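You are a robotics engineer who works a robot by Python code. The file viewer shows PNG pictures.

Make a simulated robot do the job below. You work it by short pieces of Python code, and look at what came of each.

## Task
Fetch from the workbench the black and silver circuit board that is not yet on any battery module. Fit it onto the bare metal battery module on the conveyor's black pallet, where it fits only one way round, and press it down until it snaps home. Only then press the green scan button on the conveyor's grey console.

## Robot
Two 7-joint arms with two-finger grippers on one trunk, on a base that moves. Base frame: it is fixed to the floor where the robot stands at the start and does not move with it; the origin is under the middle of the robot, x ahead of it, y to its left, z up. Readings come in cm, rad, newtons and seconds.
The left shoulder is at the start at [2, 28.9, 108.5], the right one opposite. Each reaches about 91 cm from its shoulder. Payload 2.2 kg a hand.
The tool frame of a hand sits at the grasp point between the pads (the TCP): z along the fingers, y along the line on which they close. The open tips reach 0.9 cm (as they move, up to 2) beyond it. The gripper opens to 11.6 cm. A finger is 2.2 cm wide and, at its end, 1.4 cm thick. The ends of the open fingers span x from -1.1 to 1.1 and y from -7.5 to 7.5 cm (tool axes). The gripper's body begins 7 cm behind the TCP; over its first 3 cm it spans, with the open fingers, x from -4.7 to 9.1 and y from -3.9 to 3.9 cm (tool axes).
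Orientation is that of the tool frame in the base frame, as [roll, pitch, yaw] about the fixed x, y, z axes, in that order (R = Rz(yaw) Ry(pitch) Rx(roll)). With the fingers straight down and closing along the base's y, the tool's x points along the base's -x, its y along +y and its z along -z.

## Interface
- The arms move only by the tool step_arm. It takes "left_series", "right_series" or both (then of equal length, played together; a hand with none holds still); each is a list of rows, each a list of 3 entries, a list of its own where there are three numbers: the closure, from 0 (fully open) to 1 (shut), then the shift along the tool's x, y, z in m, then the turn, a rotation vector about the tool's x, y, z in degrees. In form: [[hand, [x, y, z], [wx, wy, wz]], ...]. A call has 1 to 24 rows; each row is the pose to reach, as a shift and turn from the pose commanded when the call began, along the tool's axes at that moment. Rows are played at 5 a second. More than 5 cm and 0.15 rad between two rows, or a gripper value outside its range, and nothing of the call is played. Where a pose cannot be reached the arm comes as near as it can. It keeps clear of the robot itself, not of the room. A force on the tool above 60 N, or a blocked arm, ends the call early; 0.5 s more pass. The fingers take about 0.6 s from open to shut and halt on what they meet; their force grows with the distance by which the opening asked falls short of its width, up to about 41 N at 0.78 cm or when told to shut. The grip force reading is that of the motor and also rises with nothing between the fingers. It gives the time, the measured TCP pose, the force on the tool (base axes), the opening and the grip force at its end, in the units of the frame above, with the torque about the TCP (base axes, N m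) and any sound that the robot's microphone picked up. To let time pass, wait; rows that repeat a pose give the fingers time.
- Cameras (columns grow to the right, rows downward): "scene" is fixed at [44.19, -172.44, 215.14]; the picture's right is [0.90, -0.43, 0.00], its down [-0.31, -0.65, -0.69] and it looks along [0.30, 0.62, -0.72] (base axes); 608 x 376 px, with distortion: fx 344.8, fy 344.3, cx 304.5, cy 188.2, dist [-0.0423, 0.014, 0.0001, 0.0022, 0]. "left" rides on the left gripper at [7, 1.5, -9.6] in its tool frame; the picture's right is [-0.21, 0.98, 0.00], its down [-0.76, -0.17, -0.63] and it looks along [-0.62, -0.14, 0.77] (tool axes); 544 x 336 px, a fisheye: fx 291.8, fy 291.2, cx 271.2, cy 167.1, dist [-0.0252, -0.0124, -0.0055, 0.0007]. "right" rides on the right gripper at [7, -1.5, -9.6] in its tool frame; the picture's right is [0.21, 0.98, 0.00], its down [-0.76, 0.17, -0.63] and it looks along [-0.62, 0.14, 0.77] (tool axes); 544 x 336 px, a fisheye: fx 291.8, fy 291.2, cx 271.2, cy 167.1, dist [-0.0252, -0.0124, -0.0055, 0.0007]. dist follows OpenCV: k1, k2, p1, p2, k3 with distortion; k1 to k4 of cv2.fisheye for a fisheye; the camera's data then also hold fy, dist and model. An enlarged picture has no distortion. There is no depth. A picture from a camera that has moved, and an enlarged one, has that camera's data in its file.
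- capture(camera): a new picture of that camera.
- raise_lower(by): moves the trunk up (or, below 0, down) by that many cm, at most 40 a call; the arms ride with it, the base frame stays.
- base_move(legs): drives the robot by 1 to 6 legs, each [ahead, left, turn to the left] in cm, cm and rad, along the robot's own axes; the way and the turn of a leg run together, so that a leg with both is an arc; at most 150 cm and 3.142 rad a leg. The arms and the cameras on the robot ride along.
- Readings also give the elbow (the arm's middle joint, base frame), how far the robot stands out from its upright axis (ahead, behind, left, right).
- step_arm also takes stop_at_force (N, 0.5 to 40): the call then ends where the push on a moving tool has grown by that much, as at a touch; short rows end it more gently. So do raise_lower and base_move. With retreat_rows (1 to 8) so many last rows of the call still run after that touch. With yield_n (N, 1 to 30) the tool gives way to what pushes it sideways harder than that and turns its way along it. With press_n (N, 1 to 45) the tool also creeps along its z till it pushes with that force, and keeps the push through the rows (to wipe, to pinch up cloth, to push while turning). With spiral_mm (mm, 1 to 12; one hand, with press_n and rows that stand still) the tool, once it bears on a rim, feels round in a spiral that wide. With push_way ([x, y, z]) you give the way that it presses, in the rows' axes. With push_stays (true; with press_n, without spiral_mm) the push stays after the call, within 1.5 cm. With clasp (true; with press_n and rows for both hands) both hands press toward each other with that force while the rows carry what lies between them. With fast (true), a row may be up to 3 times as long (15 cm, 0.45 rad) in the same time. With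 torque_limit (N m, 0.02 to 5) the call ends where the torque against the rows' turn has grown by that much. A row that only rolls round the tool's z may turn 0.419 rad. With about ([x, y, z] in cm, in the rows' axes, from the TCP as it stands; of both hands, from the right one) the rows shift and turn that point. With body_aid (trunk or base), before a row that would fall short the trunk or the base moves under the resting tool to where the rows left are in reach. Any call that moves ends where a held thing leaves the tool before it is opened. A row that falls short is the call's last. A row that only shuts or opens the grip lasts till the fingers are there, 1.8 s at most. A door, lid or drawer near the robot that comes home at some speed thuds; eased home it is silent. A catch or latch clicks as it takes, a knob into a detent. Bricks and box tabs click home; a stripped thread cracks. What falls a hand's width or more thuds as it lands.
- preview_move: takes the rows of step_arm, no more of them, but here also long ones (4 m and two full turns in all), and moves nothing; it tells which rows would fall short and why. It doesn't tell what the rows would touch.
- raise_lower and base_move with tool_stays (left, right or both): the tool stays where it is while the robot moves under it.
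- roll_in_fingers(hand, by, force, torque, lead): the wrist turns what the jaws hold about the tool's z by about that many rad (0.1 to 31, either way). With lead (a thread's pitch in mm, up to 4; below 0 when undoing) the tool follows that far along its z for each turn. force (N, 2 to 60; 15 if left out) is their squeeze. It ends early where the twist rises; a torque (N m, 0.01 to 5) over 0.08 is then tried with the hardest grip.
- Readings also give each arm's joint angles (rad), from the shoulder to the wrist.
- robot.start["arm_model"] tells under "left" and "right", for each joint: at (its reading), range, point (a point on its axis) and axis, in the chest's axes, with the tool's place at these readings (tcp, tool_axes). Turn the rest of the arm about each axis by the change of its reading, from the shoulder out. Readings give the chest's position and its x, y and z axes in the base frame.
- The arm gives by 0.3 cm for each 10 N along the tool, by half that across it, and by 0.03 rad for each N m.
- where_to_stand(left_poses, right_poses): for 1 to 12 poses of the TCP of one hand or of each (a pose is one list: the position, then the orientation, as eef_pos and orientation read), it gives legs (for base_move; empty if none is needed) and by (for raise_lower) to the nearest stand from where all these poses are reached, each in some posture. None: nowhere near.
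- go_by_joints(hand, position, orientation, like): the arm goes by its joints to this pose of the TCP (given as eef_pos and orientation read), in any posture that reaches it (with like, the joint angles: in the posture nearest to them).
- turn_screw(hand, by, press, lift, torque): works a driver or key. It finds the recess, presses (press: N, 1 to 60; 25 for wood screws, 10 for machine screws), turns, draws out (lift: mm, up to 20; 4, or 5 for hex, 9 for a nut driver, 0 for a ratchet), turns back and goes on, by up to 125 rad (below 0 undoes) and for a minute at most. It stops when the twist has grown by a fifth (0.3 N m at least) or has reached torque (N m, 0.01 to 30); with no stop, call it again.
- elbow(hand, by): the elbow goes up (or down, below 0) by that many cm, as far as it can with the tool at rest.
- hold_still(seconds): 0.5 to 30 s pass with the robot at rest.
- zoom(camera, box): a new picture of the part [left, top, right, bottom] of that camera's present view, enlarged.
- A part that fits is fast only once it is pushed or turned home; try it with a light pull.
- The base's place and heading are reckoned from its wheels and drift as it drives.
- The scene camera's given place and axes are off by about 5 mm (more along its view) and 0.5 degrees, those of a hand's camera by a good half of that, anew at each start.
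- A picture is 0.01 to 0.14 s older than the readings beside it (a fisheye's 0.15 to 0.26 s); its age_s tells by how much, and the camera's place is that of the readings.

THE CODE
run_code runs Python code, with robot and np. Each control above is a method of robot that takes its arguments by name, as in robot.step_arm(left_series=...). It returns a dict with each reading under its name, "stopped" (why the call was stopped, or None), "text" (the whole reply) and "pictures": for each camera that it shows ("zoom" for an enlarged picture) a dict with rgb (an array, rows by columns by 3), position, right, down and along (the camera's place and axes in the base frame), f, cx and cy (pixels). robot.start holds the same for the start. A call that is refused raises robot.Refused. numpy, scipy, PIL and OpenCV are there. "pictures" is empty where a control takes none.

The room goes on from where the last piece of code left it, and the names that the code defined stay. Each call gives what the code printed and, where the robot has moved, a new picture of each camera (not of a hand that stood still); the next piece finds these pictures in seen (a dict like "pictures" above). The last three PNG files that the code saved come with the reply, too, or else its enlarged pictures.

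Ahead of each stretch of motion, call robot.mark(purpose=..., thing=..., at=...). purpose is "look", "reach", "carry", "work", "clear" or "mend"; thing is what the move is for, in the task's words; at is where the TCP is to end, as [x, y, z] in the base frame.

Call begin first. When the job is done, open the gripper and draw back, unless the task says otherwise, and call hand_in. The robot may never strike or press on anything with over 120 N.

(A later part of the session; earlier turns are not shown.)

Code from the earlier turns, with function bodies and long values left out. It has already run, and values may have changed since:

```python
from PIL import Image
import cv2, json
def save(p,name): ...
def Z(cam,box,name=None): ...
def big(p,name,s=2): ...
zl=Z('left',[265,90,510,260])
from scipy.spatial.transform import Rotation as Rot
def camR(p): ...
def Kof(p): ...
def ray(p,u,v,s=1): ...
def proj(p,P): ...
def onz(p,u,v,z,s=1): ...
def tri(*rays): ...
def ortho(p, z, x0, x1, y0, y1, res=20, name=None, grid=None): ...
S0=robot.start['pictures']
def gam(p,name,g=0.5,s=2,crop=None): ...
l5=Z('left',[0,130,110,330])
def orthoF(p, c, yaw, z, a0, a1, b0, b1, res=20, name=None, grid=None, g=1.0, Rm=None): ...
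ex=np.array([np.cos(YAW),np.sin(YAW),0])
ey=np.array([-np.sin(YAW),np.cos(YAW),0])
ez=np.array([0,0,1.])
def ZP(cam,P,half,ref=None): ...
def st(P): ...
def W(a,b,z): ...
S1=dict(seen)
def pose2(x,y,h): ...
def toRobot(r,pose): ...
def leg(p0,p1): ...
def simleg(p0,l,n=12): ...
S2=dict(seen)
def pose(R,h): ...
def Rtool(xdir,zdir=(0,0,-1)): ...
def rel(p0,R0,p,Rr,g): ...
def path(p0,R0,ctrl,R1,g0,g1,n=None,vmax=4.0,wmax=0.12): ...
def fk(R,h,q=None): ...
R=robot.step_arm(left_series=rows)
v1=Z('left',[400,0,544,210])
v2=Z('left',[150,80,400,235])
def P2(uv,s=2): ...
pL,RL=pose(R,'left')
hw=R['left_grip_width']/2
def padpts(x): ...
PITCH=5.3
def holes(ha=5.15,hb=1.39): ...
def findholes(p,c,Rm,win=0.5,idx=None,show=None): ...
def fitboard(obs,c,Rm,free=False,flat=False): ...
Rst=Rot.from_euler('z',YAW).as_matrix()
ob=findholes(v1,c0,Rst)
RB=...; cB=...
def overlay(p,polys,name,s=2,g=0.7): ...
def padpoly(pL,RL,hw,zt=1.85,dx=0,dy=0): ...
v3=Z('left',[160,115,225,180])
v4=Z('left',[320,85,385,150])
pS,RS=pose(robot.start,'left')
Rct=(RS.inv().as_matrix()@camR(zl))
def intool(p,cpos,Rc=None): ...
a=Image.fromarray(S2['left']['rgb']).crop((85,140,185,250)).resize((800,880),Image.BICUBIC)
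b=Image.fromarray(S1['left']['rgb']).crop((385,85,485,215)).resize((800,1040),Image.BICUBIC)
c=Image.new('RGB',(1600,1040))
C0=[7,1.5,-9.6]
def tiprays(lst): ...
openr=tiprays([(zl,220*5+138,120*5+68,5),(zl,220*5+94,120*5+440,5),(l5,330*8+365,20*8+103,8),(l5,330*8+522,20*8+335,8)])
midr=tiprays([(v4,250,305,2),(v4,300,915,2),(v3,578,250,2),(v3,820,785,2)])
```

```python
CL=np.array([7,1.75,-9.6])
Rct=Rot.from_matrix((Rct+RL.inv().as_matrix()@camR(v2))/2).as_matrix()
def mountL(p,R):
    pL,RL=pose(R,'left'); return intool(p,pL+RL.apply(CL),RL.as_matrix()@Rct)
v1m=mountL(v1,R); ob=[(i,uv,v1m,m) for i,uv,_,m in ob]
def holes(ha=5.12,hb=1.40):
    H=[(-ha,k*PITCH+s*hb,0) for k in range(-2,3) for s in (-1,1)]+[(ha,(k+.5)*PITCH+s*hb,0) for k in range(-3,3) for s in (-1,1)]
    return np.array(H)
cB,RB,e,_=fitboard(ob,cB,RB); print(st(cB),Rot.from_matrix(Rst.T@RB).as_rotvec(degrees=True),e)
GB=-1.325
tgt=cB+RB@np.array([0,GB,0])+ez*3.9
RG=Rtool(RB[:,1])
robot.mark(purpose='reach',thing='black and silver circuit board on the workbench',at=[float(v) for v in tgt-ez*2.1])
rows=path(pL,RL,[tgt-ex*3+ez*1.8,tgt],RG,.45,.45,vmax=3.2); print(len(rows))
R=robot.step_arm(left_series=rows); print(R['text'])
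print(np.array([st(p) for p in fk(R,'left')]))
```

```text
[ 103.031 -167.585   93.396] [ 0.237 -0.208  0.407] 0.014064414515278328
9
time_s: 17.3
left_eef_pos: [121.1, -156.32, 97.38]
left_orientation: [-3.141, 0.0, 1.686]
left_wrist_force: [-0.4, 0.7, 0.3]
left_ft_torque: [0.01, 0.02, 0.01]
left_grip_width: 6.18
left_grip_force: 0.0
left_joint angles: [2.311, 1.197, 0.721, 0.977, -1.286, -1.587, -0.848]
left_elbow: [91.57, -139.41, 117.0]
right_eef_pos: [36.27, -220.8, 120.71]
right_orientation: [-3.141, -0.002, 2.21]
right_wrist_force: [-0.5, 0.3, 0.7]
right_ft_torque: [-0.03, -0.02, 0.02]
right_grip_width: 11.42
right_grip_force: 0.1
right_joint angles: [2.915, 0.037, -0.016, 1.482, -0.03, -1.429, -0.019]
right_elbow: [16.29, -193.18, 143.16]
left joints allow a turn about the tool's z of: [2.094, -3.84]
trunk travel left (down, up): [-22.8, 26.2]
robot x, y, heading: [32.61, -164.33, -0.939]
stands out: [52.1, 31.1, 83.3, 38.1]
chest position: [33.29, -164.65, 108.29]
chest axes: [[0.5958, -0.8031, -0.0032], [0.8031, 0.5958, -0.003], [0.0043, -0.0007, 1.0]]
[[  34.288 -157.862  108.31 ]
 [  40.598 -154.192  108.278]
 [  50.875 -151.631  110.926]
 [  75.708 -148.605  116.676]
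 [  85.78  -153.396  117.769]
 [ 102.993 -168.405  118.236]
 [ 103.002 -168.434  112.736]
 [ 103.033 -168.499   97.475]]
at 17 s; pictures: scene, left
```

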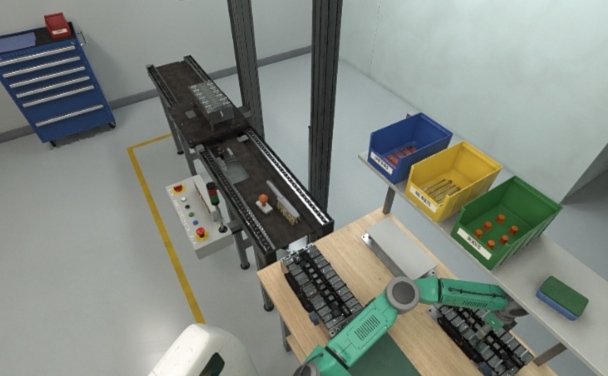

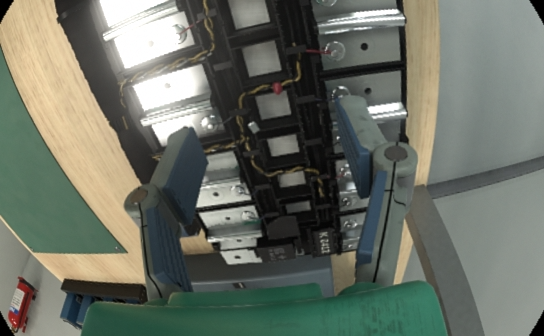

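```python
x1=mountL(Z('left',[100,10,420,270]),R); gam(x1,'z1.png',.7)
ob=findholes(x1,cB,RB); print([(o[0],round(o[3],2)) for o in ob])
cB,RB,e,_=fitboard(ob,cB,RB); print(st(cB),Rot.from_matrix(Rst.T@RB).as_rotvec(degrees=True),e)
pL,RL=pose(R,'left')
def tcpInBoard(R,cB,RB):
    pL,RL=pose(R,'left'); return RB.T@(pL-cB), Rot.from_matrix(RB.T@RL.as_matrix()@Rtool([0,1,0]).as_matrix().T).as_rotvec(degrees=True)
print(tcpInBoard(R,cB,RB))
im=orthoF(x1,cB,0,cB[2],-8,8,-8,8,res=65,name='z2.png',grid=1,g=.6,Rm=RB)
```

```text
[(0, 0.97), (1, 0.95), (2, 0.96), (5, 0.92), (6, 0.93), (7, 0.94), (15, 0.79), (16, 0.97), (17, 0.94)]
[ 103.242 -167.531   93.239] [0.221 0.591 0.379] 0.009043520358022526
(array([-0.373, -1.295,  4.143]), array([-0.222, -0.557, -0.178]))
at 17 s; pictures: z1.png, z2.png
```

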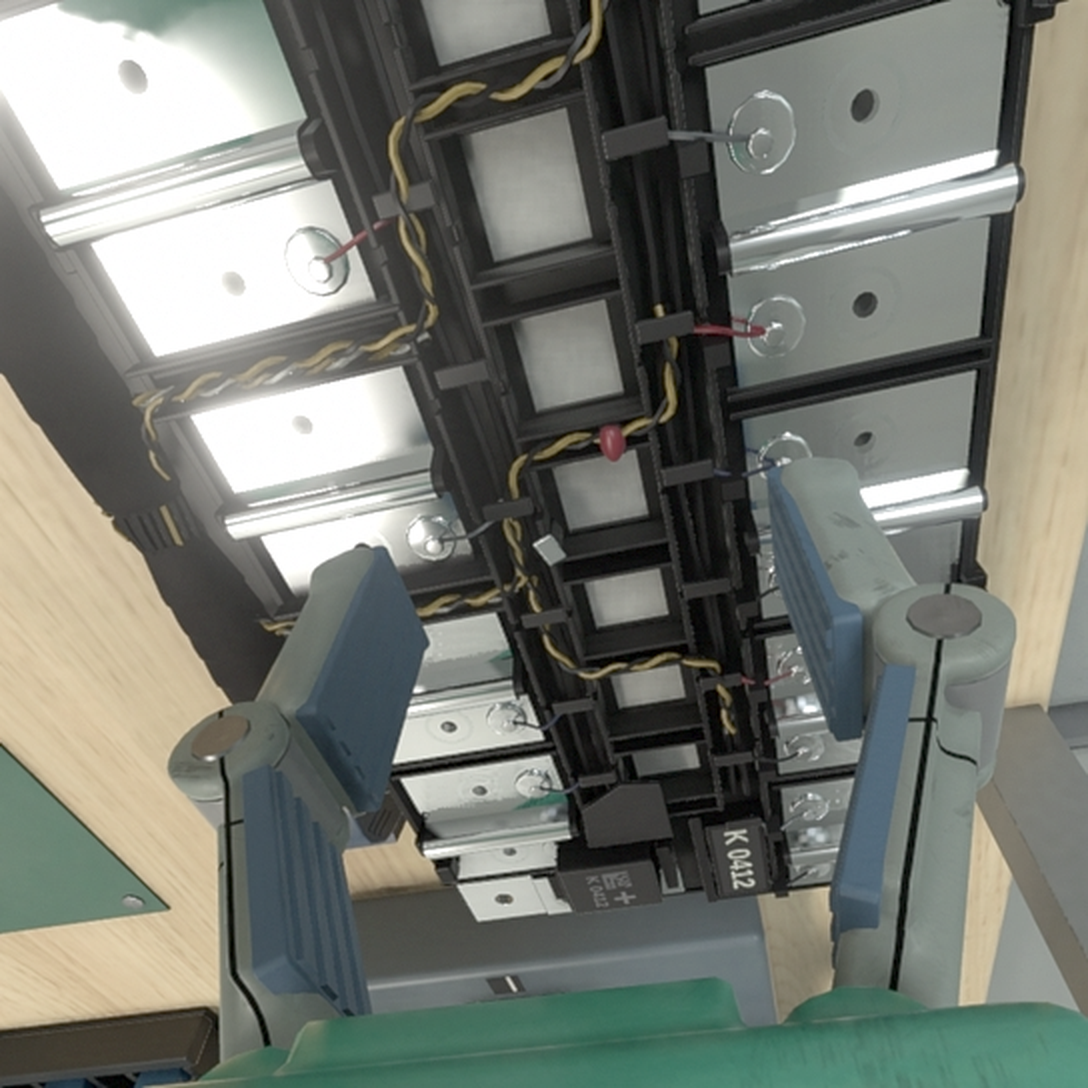

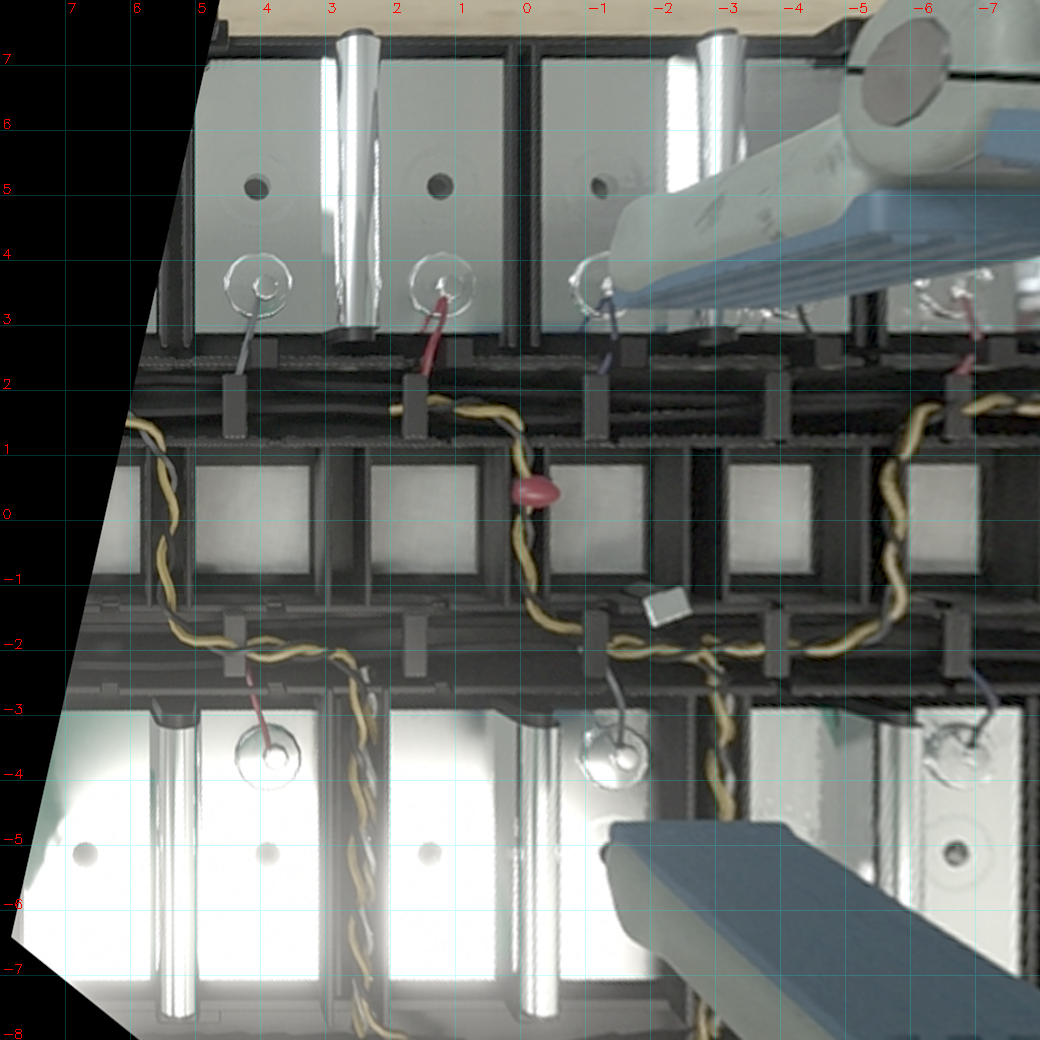

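```python
def shiftrows(R,h,ds,g,rots=None):
    p0,R0=pose(R,h)
    return [rel(p0,R0,p0+np.array(d),(R0 if rots is None else Rot.from_rotvec(rots[i])*R0),g if np.isscalar(g) else g[i]) for i,d in enumerate(ds)]
dz=[.4,.85,1.2,1.4,1.55,1.7,1.85,2.0,2.15,2.3,2.42]
ds=[ex*min(.35,.18*(i+1))-ez*d for i,d in enumerate(dz)]
R=robot.step_arm(left_series=shiftrows(R,'left',ds,.45),stop_at_force=4)
def brief(R,h='left'):
    print('t',R['time_s'],'stopped:',R['stopped'],'| pos',st(R[h+'_eef_pos']),'ori',R[h+'_orientation'],'F',st(R[h+'_wrist_force']),'T',st(R[h+'_ft_torque']),'w',R[h+'_grip_width'],'gf',R[h+'_grip_force'])
    print({k:v for k,v in R.items() if k not in robot.start})
brief(R)
x2=mountL(Z('left',[100,10,420,270]),R); gam(x2,'z1.png',.7)
ob=findholes(x2,cB,RB); cB,RB,e,_=fitboard(ob,cB,RB); print(len(ob),st(cB),Rot.from_matrix(Rst.T@RB).as_rotvec(degrees=True),e); print(tcpInBoard(R,cB,RB))
```

```text
t 19.5 stopped: stopped in row 8 (left hand): the force on the tool changed by as much as was asked; the commanded pose now lies on the row's line, as far along as the tool got | pos [ 103.339 -168.882   95.87 ] ori [-3.141, 0.0, 1.686] F [0.344 1.27  0.6  ] T [ 0.004 -0.051  0.03 ] w 6.18 gf 0.5
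{"left joints allow a turn about the tool's z of": [2.094, -3.84], 'stopped in row 8 (left hand)': "the force on the tool changed by as much as was asked; the commanded pose now lies on the row's line, as far along as the tool got"}
9 [ 103.305 -167.573   93.246] [0.052 0.072 0.501] 0.010441510817038922
(array([ 0.02 , -1.307,  2.625]), array([-0.052, -0.038, -0.301]))
at 19 s; pictures: scene, left, z1.png
```

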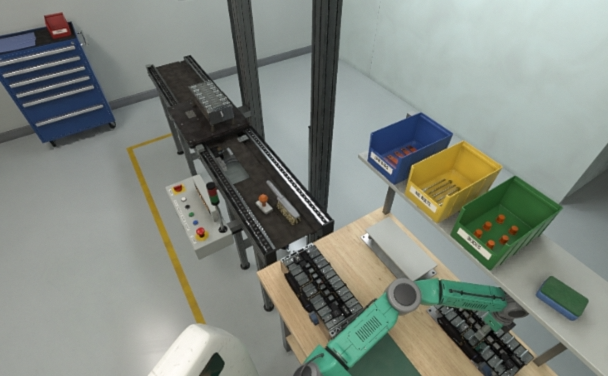

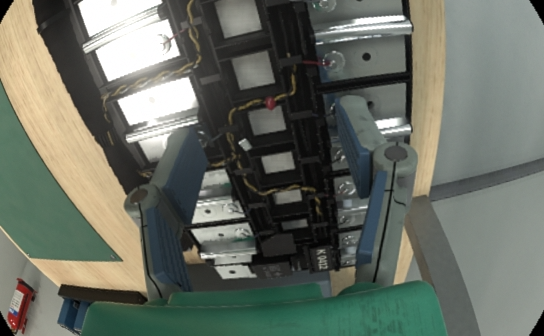

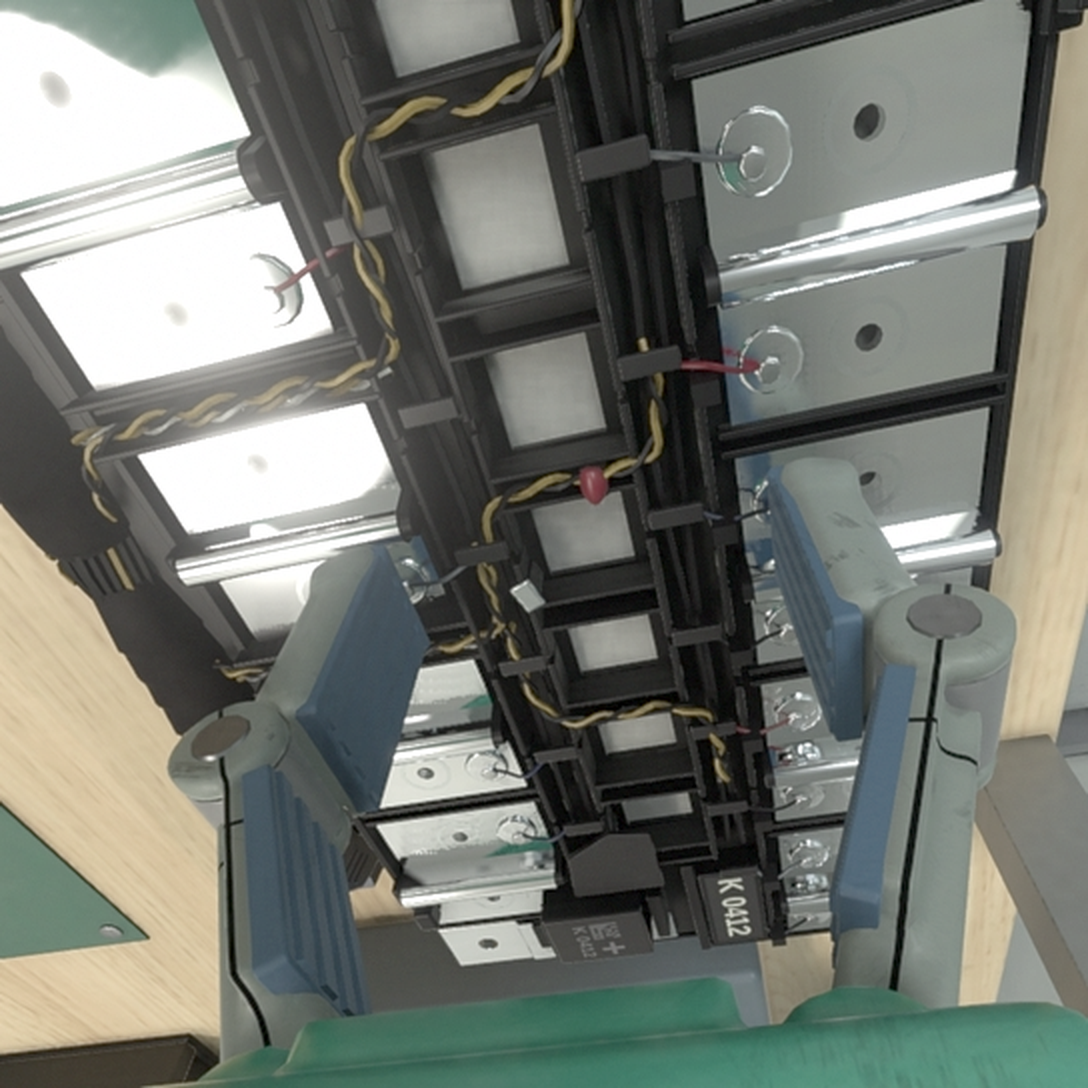

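```python
def inboard(p,c,Rm):
    q=dict(p); q['position']=Rm.T@(p['position']-c); q['right'],q['down'],q['along']=(Rm.T@camR(p)).T; return q
def selfcal(p,c,Rm):
    ob=findholes(p,c,Rm); c,Rm,e,_=fitboard(ob,c,Rm); ob=findholes(p,c,Rm,.3); c,Rm,e,_=fitboard(ob,c,Rm); return inboard(p,c,Rm)
v1b=selfcal(v1m,cB-ex*.25+ez*.15,RB); x2b=inboard(x2,cB,RB)
print('ridge b=0 inner end top',tri(ray(v1b,624,714,2),ray(x2b,396,530,2)))
print('ridge b=5.3 inner end top',tri(ray(v1b,730,474,2),ray(x2b,238,168,2)))
print('spine tab near b=4.4',tri(ray(v1b,742,516,2),ray(x2b,358,226,2)))
print('spine tab near b=1.8',tri(ray(v1b,688,642,2),ray(x2b,428,413,2)))
print('spine tab far b=4.4',tri(ray(v1b,918,472,2),ray(x2b,613,160,2)))
print('red bead',tri(ray(v1b,742,690,2),ray(x2b,593,485,2)))
print('wire end',tri(ray(v1b,472,665,2),ray(x2b,78,440,2)))
x3=mountL(Z('left',[300,10,420,130]),R); gam(x3,'z1.png',.6)
x4=mountL(Z('left',[100,55,230,185]),R); gam(x4,'z2.png',.8)
gam(v1,'z3.png',.55,5,crop=(215,220,415,430))
```

```text
ridge b=0 inner end top (array([-2.927,  0.147,  0.876]), [0.06, 0.06])
ridge b=5.3 inner end top (array([-2.897,  5.413,  0.873]), [0.0, 0.0])
spine tab near b=4.4 (array([-1.794,  4.454,  0.504]), [0.01, 0.01])
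spine tab near b=1.8 (array([-1.763,  1.79 ,  0.599]), [0.0, 0.0])
spine tab far b=4.4 (array([1.754, 4.436, 0.668]), [0.0, 0.0])
red bead (array([0.493, 0.058, 0.646]), [0.01, 0.01])
wire end (array([-7.609,  2.518,  0.341]), [0.02, 0.02])
at 19 s; pictures: z1.png, z2.png, z3.png
```

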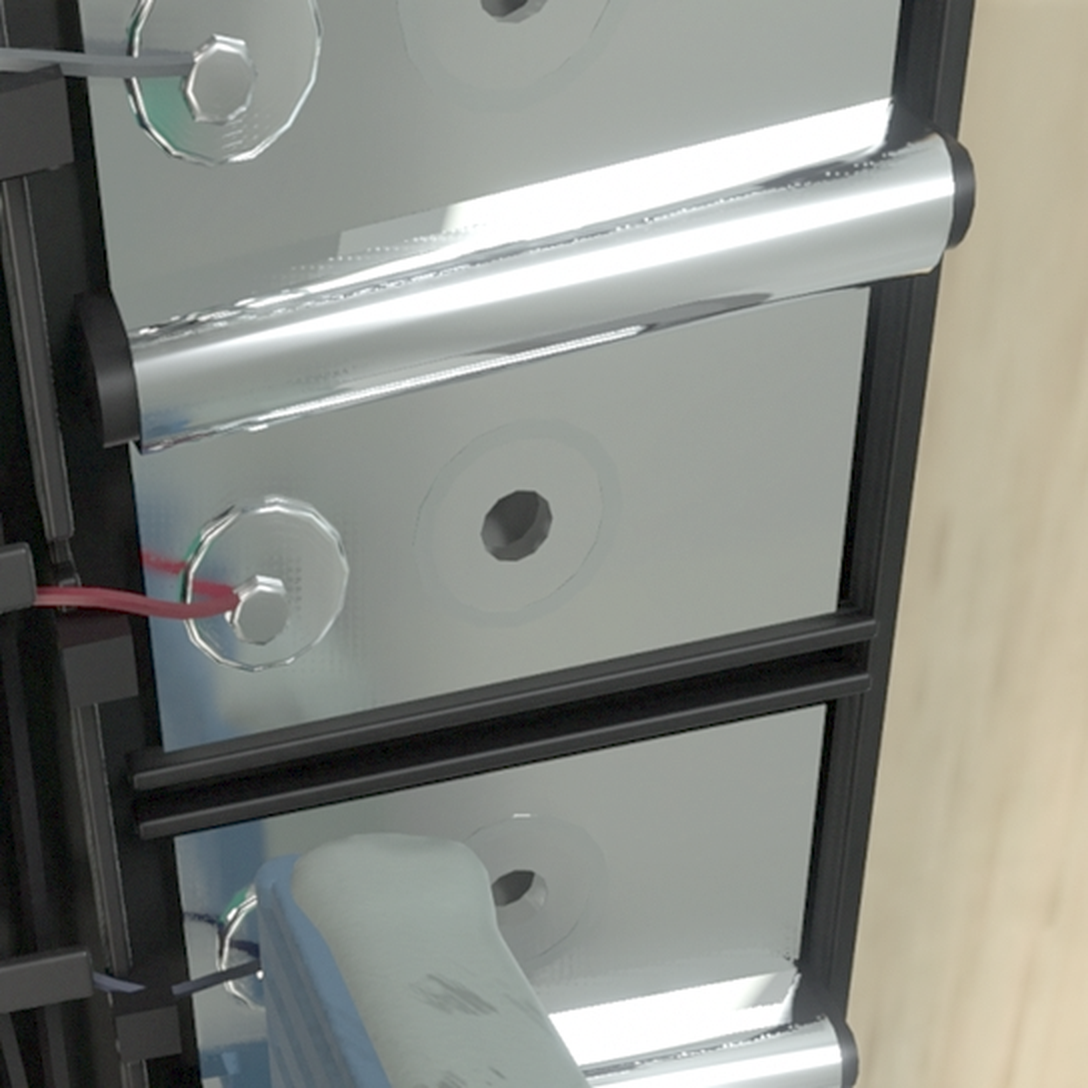

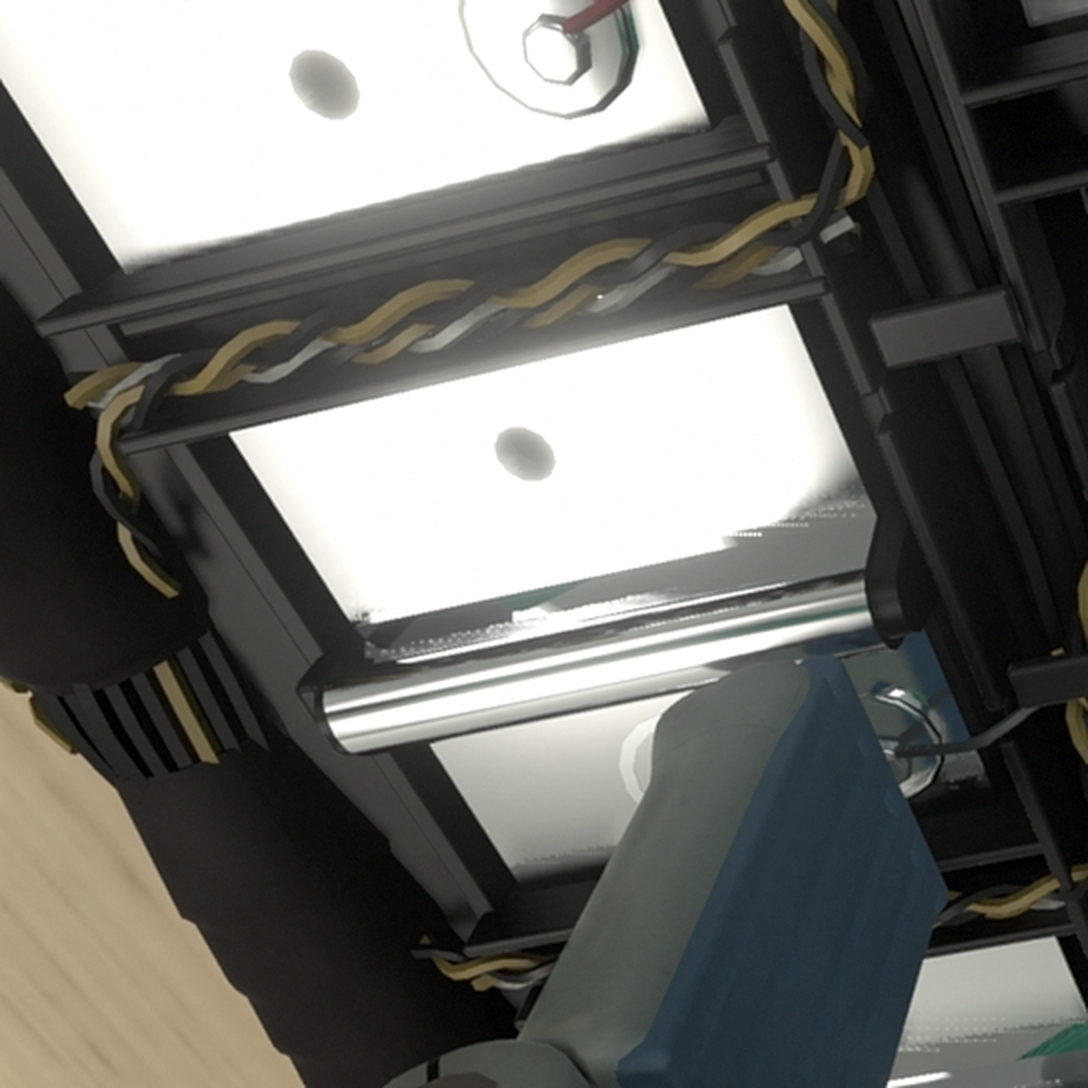

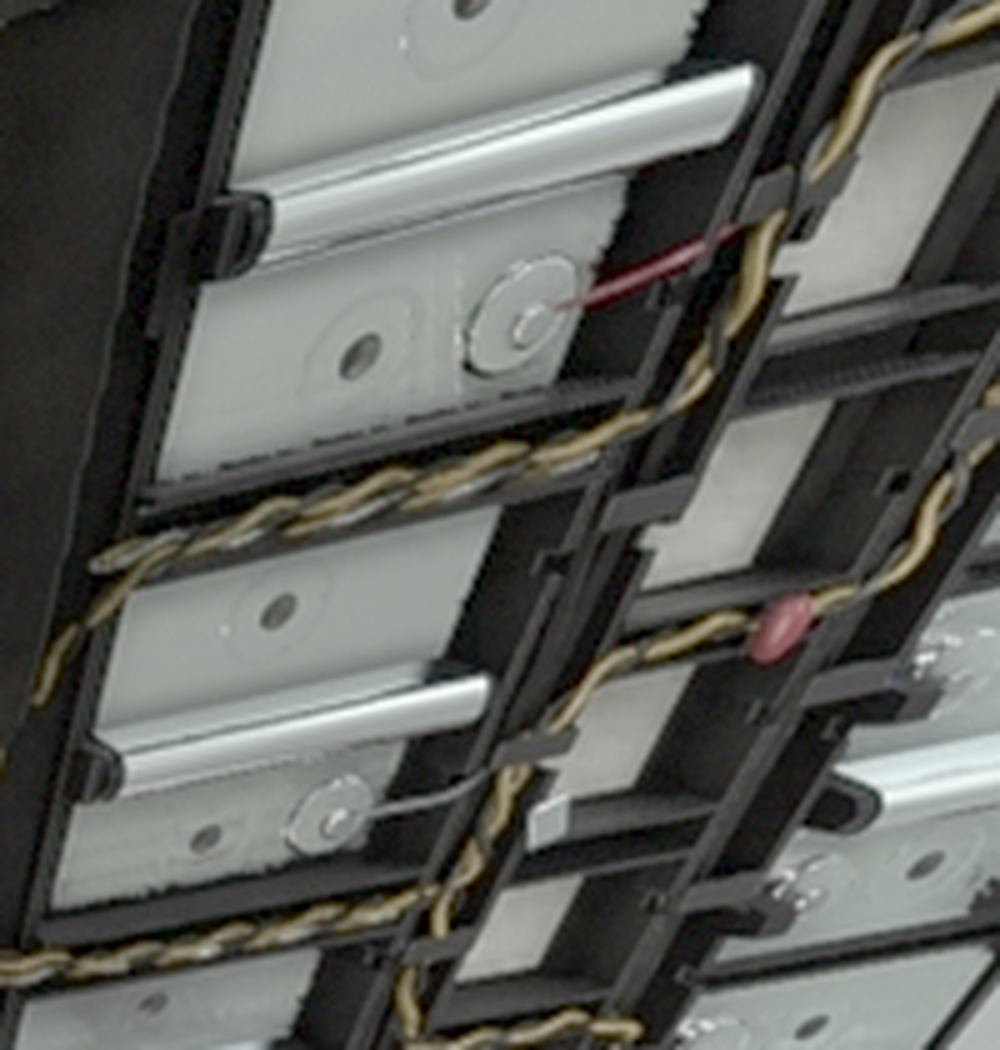

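```python
pL,RL=pose(R,'left')
GA=-4.0
ybrd=np.arctan2(RB[1,0],RB[0,0]); RBf=Rot.from_euler('z',ybrd).as_matrix()
tgt=cB+RBf@np.array([GA,0,3.7]); RG=Rtool(-RBf[:,0])
robot.mark(purpose='reach',thing='black and silver circuit board on the workbench',at=[float(v) for v in tgt-ez*1.7])
n=13; v=np.minimum(1,np.minimum(np.arange(n)+.4,np.arange(n)[::-1]+1)/2); f=np.cumsum(v)/v.sum()
rv=(RL.inv()*RG).as_rotvec(); rows=[]
for i,fi in enumerate(f):
    p=pL+(tgt-pL)*fi; p[2]=pL[2]+(tgt[2]-pL[2])*min(1,(i+1)/2.5)
    rows.append(rel(pL,RL,p,RL*Rot.from_rotvec(rv*fi),.45+(.858-.45)*fi))
R=robot.step_arm(left_series=rows); brief(R)
x5=mountL(Z('left',[80,10,460,270]),R); gam(x5,'z1.png',.7)
ob=findholes(x5,cB,RB,.7); cB,RB,e,_=fitboard(ob,cB,RB); print(len(ob),st(cB),Rot.from_matrix(Rst.T@RB).as_rotvec(degrees=True),e); print(tcpInBoard(R,cB,RB))
```

```text
t 22.7 stopped: None | pos [  99.034 -167.694   96.86 ] ori [3.138, -0.001, -3.021] F [ 1.116  0.982 -0.9  ] T [-0.032 -0.017 -0.01 ] w 1.41 gf 0.1
{"left joints allow a turn about the tool's z of": [3.84, -2.094]}
12 [ 102.921 -167.654   93.155] [ 0.053 -0.1    0.517] 0.2030316110924786
(array([-3.88 , -0.002,  3.712]), array([ 0.244,  0.004, 89.992]))
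at 23 s; pictures: scene, left, z1.png
```

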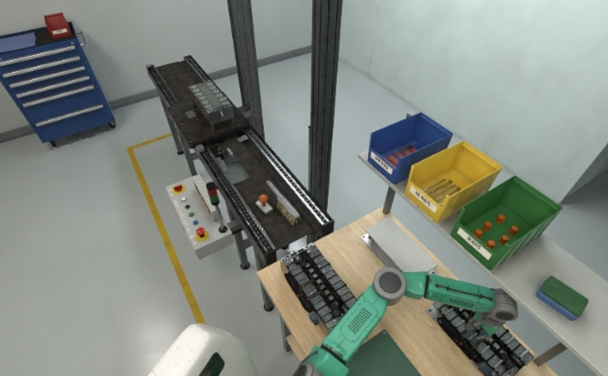

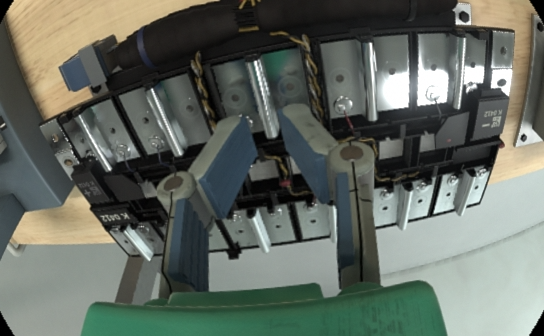

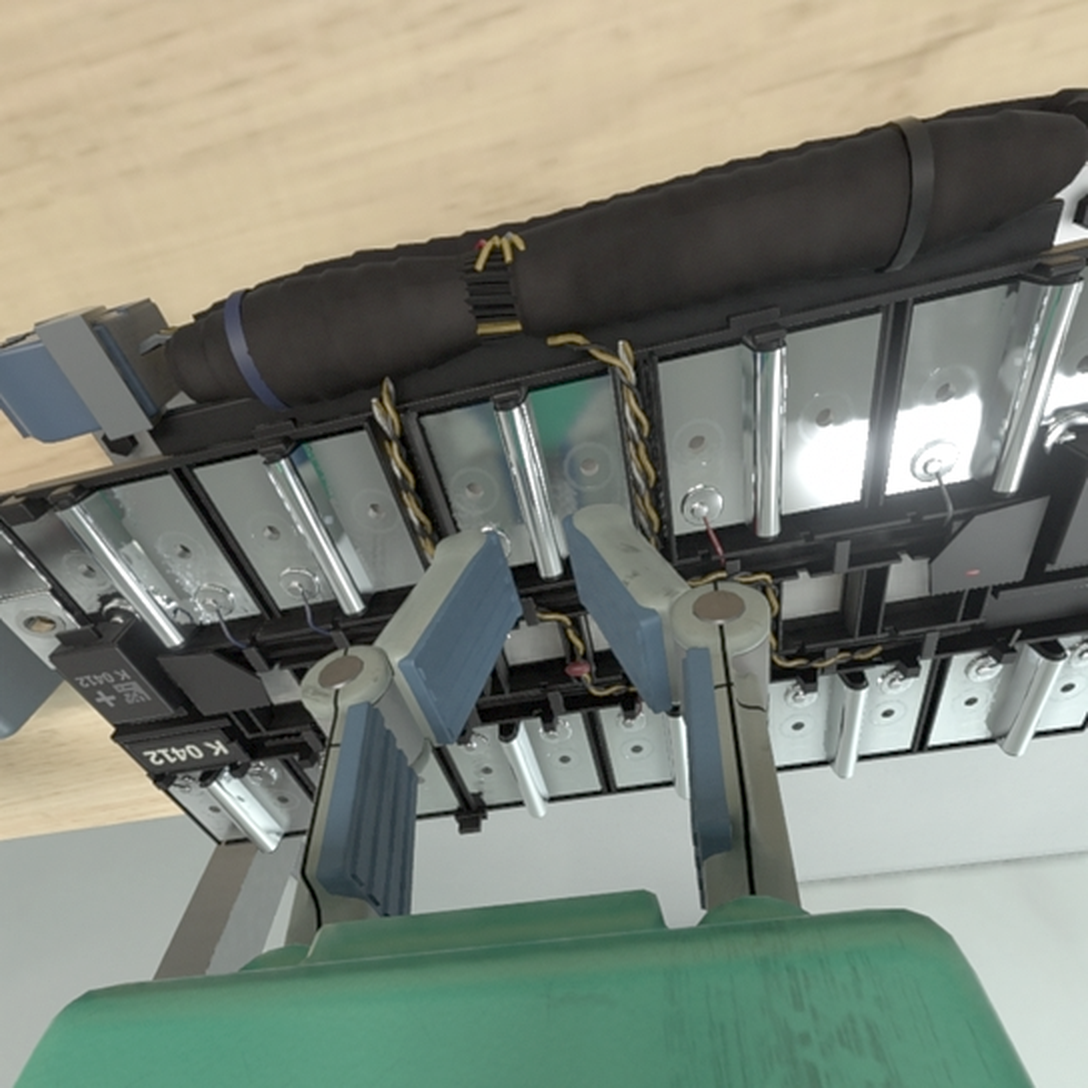

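```python
def fitrob(p,c,Rm,win=.5):
    ps=p if isinstance(p,list) else [p]
    ob=sum([findholes(q,c,Rm,win) for q in ps],[]); c,Rm,e,_=fitboard(ob,c,Rm)
    ob=sum([findholes(q,c,Rm,.2) for q in ps],[]); c,Rm,e,_=fitboard(ob,c,Rm)
    H=holes(); ob=[o for o in ob if np.linalg.norm(proj(o[2],c+Rm@H[o[0]])[0]-o[1])/o[2]['f']*np.linalg.norm(c-o[2]['position'])<.07]
    c,Rm,e,_=fitboard(ob,c,Rm); print('holes',len(ob),'err',round(e,3),'board',st(c),Rot.from_matrix(Rst.T@Rm).as_rotvec(degrees=True)); return c,Rm
cB,RB=fitrob(x5,cB,RB); d,_=tcpInBoard(R,cB,RB); print(d)
mv=RB@(np.array([-3.9,2.68,3.2])-d)
fr=[.12,.38,.68,.9,1]
R=robot.step_arm(left_series=shiftrows(R,'left',[mv*f for f in fr],[.65,.44,.44,.44,.44])); brief(R)
x6=mountL(Z('left',[80,10,460,270]),R); gam(x6,'z1.png',.7)
cB,RB=fitrob(x6,cB,RB); print(tcpInBoard(R,cB,RB))
```

```text
holes 11 err 0.01 board [ 102.912 -167.645   93.15 ] [ 0.003 -0.209  0.471]
[-3.864 -0.018  3.724]
t 24.2 stopped: None | pos [  99.105 -164.824   96.28 ] ori [3.139, -0.006, -3.023] F [-0.099  0.011 -0.1  ] T [-0.007  0.031  0.01 ] w 6.39 gf 0.0
{"left joints allow a turn about the tool's z of": [3.84, -2.094]}
holes 10 err 0.014 board [ 103.093 -167.58    93.214] [0.099 0.12  0.437]
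(array([-3.973,  2.791,  3.053]), array([ 0.215,  0.138, 89.958]))
at 24 s; pictures: scene, left, z1.png
```

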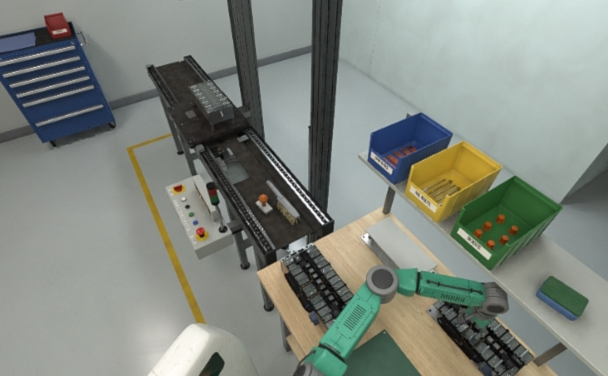

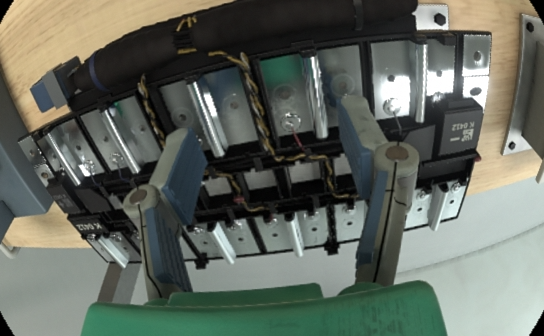

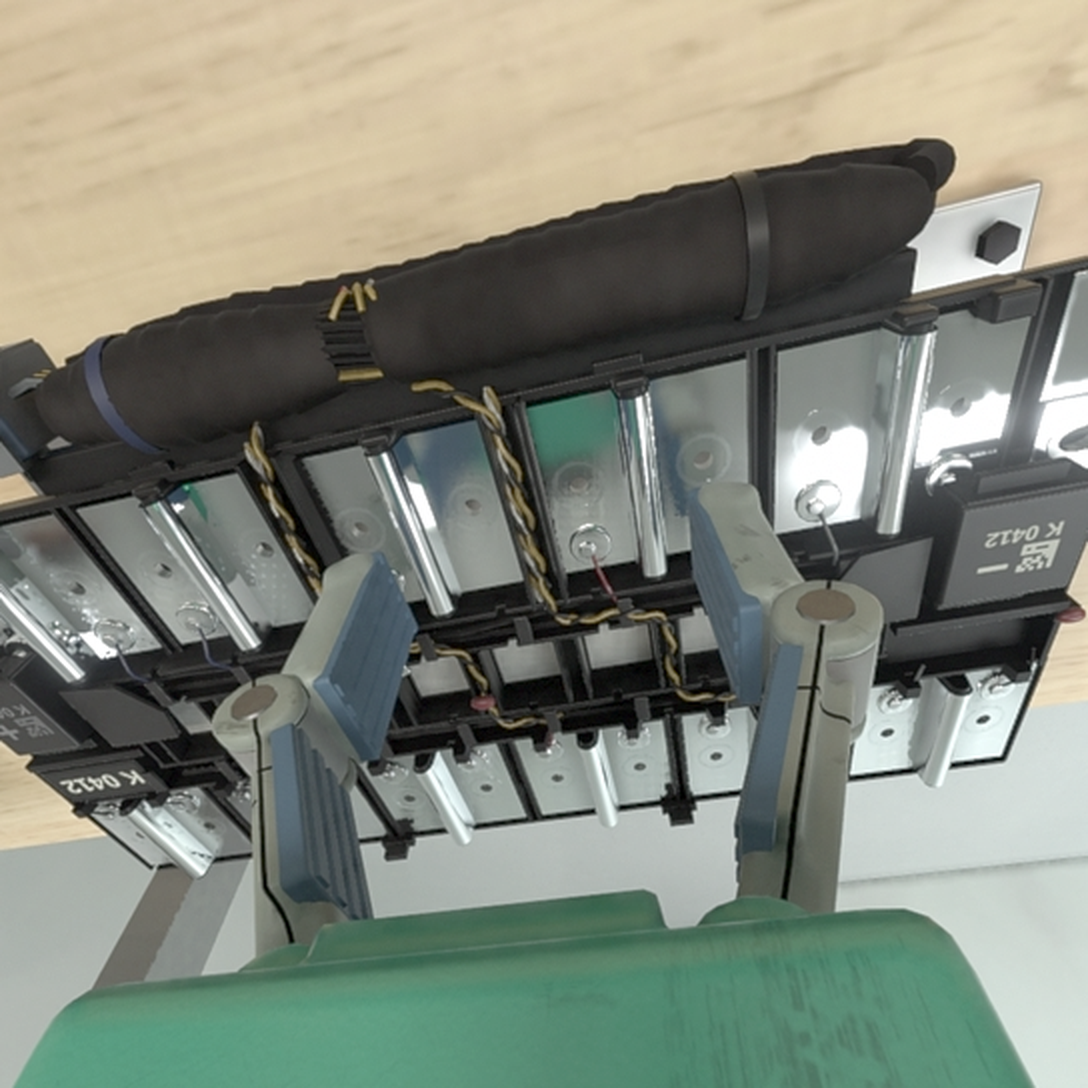

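```python
dz=[.15,.32,.5,.68,.85,1.0,1.15,1.3,1.45,1.6,1.75]
ds=[-ey*min(.1,.05*(i+1))-ez*d for i,d in enumerate(dz)]
R=robot.step_arm(left_series=shiftrows(R,'left',ds,.44),stop_at_force=4); brief(R)
x7=mountL(Z('left',[80,10,460,270]),R); gam(x7,'z1.png',.7)
cB,RB=fitrob(x7,cB,RB); print(tcpInBoard(R,cB,RB))
```

```text
t 27.0 stopped: stopped in row 11 (left hand): the force on the tool changed by as much as was asked; the commanded pose now lies on the row's line, as far along as the tool got | pos [  99.192 -164.945   95.09 ] ori [3.141, -0.004, -3.023] F [ 0.706 -0.884  0.5  ] T [-0.028  0.023 -0.02 ] w 6.39 gf 0.5
{"left joints allow a turn about the tool's z of": [3.84, -2.094], 'stopped in row 11 (left hand)': "the force on the tool changed by as much as was asked; the commanded pose now lies on the row's line, as far along as the tool got"}
holes 12 err 0.01 board [ 103.141 -167.552   93.323] [-0.004  0.108  0.484]
(array([-3.93 ,  2.641,  1.759]), array([ 0.124,  0.066, 89.911]))
at 27 s; pictures: scene, left, z1.png
```

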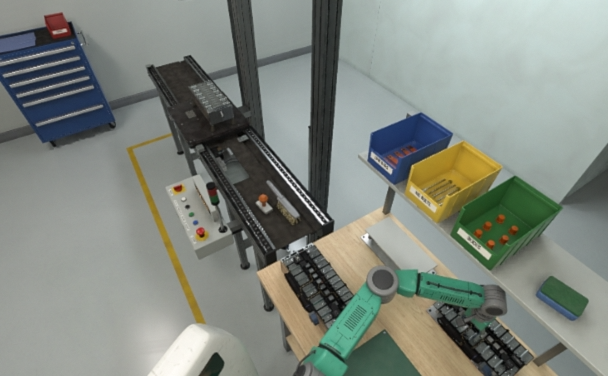

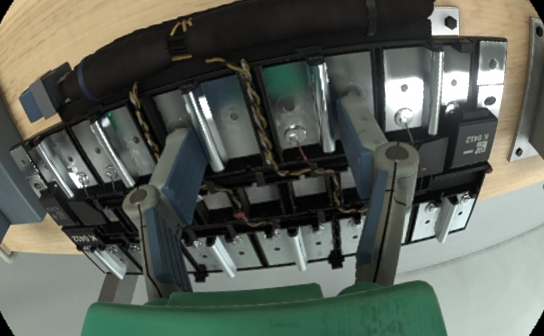

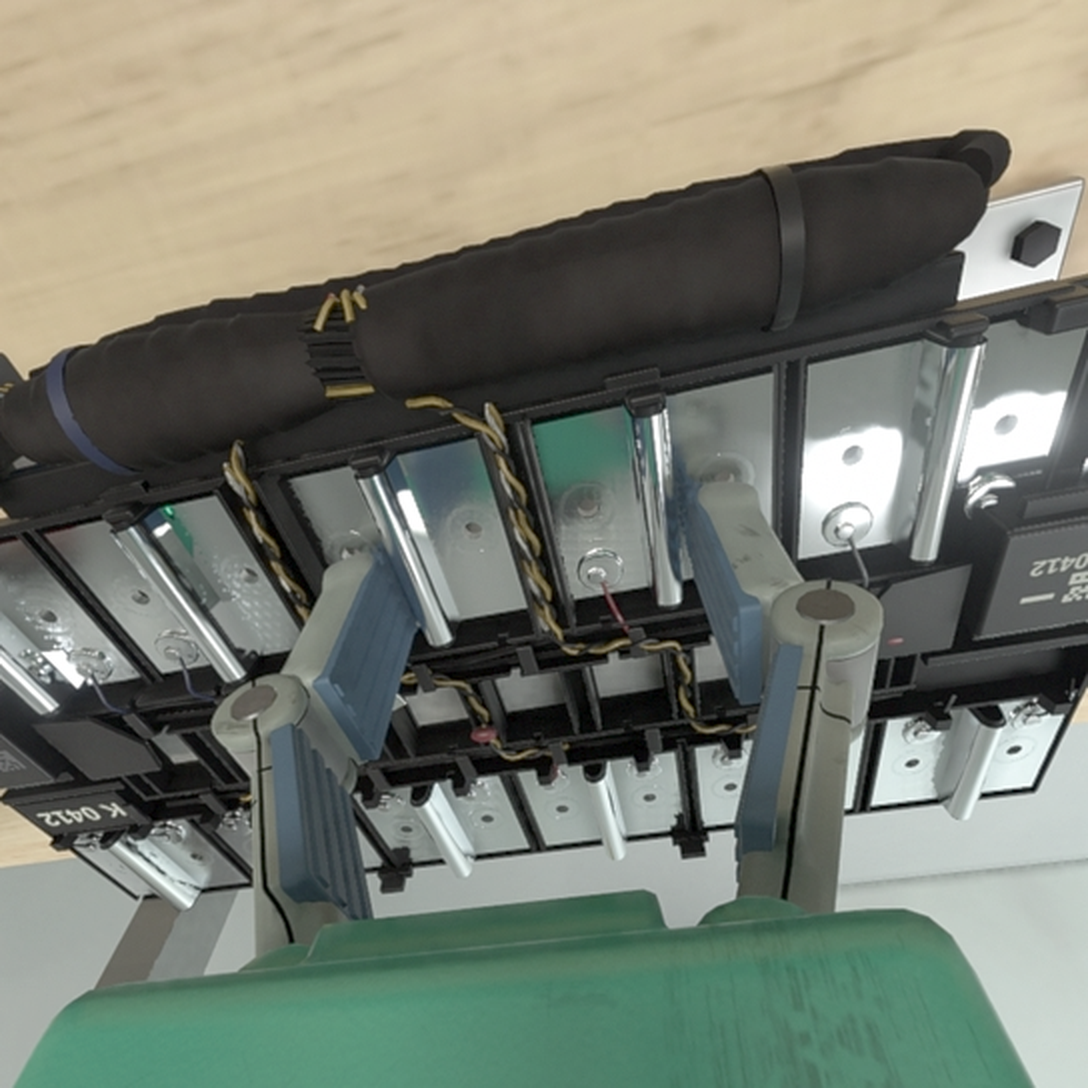

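```python
R=robot.step_arm(left_series=[[1,[0,0,0],[0,0,0]]]); brief(R)
x8=mountL(Z('left',[80,10,460,270]),R); gam(x8,'z1.png',.7)
cB,RB=fitrob(x8,cB,RB); print(tcpInBoard(R,cB,RB))
```

```text
t 28.2 stopped: None | pos [  99.169 -164.972   95.14 ] ori [-3.141, 0.0, -3.022] F [ 1.005 -0.012  2.4  ] T [-0.268 -0.06   0.01 ] w 5.93 gf 40.7
{'left_mean force': [-0.1, 0.11, 1.24], 'right_mean force': [-0.09, 0.06, 0.11], "left joints allow a turn about the tool's z of": [3.84, -2.094]}
holes 12 err 0.014 board [ 103.173 -167.565   93.327] [0.056 0.157 0.483]
(array([-3.987,  2.628,  1.8  ]), array([-0.195, -0.052, 89.969]))
at 28 s; pictures: scene, left, z1.png
```

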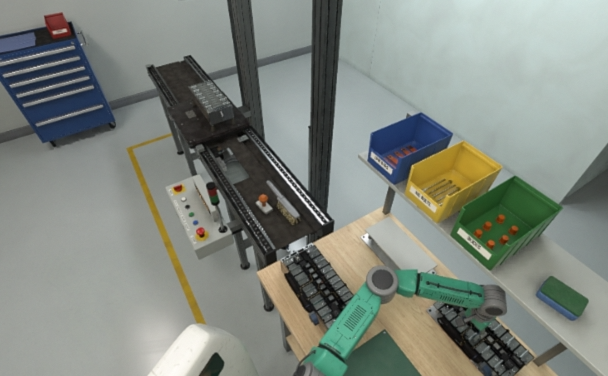

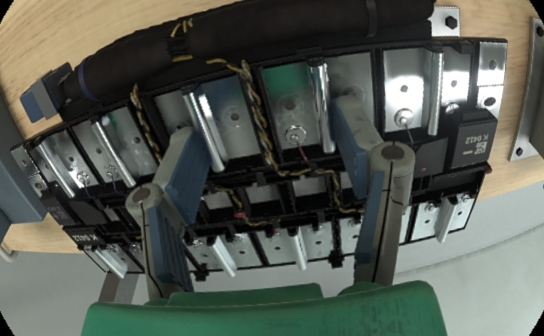

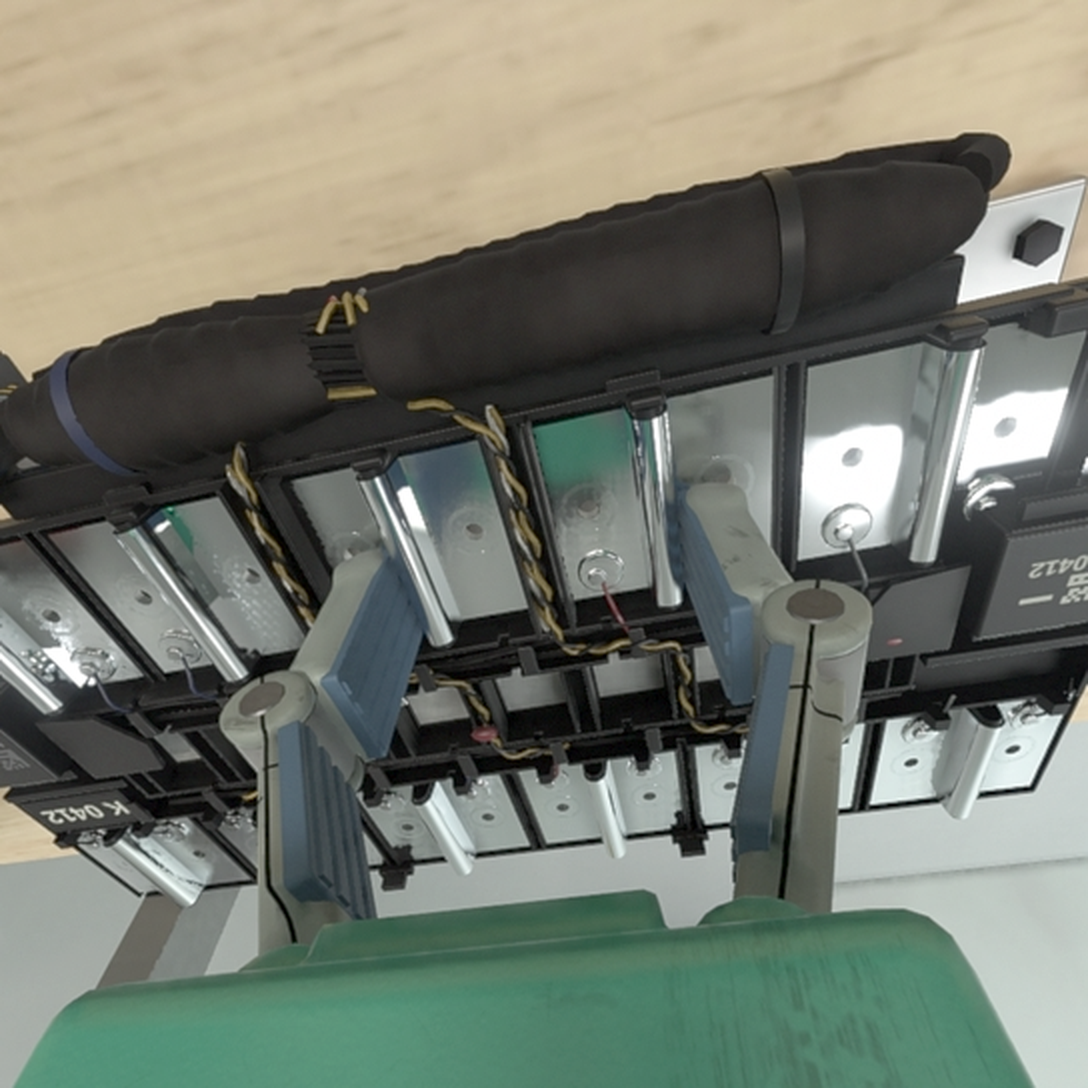

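```python
def relTool(R,c,Rm):
    pL,RL=pose(R,'left'); return RL.inv().apply(c-pL),RL.inv().as_matrix()@Rm
def fromTool(R,cT,RT):
    pL,RL=pose(R,'left'); return pL+RL.apply(cT),RL.as_matrix()@RT
cT,RT=relTool(R,cB,RB)
MOD=np.array([71.87,25.08,100.9])
ATM=[float(v) for v in MOD-ex*4+ey*2.65+ez*2.1]
robot.mark(purpose='carry',thing='black and silver circuit board',at=ATM)
R=robot.step_arm(left_series=shiftrows(R,'left',[ez*d for d in (.25,.8,1.6,2.4,3.0,3.2)],1)); brief(R)
cB,RB=fromTool(R,cT,RT)
x9=mountL(Z('left',[80,10,460,270]),R); gam(x9,'z1.png',.7)
cB,RB=fitrob(x9,cB,RB); print(tcpInBoard(R,cB,RB))
print(np.array([st(p) for p in fk(R,'left')]))
```

```text
t 29.7 stopped: None | pos [  99.266 -165.003   98.04 ] ori [3.138, -0.003, -3.024] F [-0.63  -0.231 -5.   ] T [0.123 0.016 0.01 ] w 5.93 gf 40.3
{"left joints allow a turn about the tool's z of": [3.84, -2.094]}
holes 9 err 0.019 board [ 103.22  -167.596   96.141] [ 0.223 -0.82   0.34 ]
(array([-3.911,  2.624,  1.945]), array([ 0.768,  0.792, 89.993]))
[[  34.266 -157.877  108.318]
 [  40.577 -154.208  108.279]
 [  50.35  -149.746  110.222]
 [  74.421 -142.162  114.919]
 [  83.882 -147.949  116.54 ]
 [  99.178 -164.74   118.973]
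 [  99.168 -164.74   113.473]
 [  99.143 -164.725   98.213]]
at 30 s; pictures: scene, left, z1.png
```

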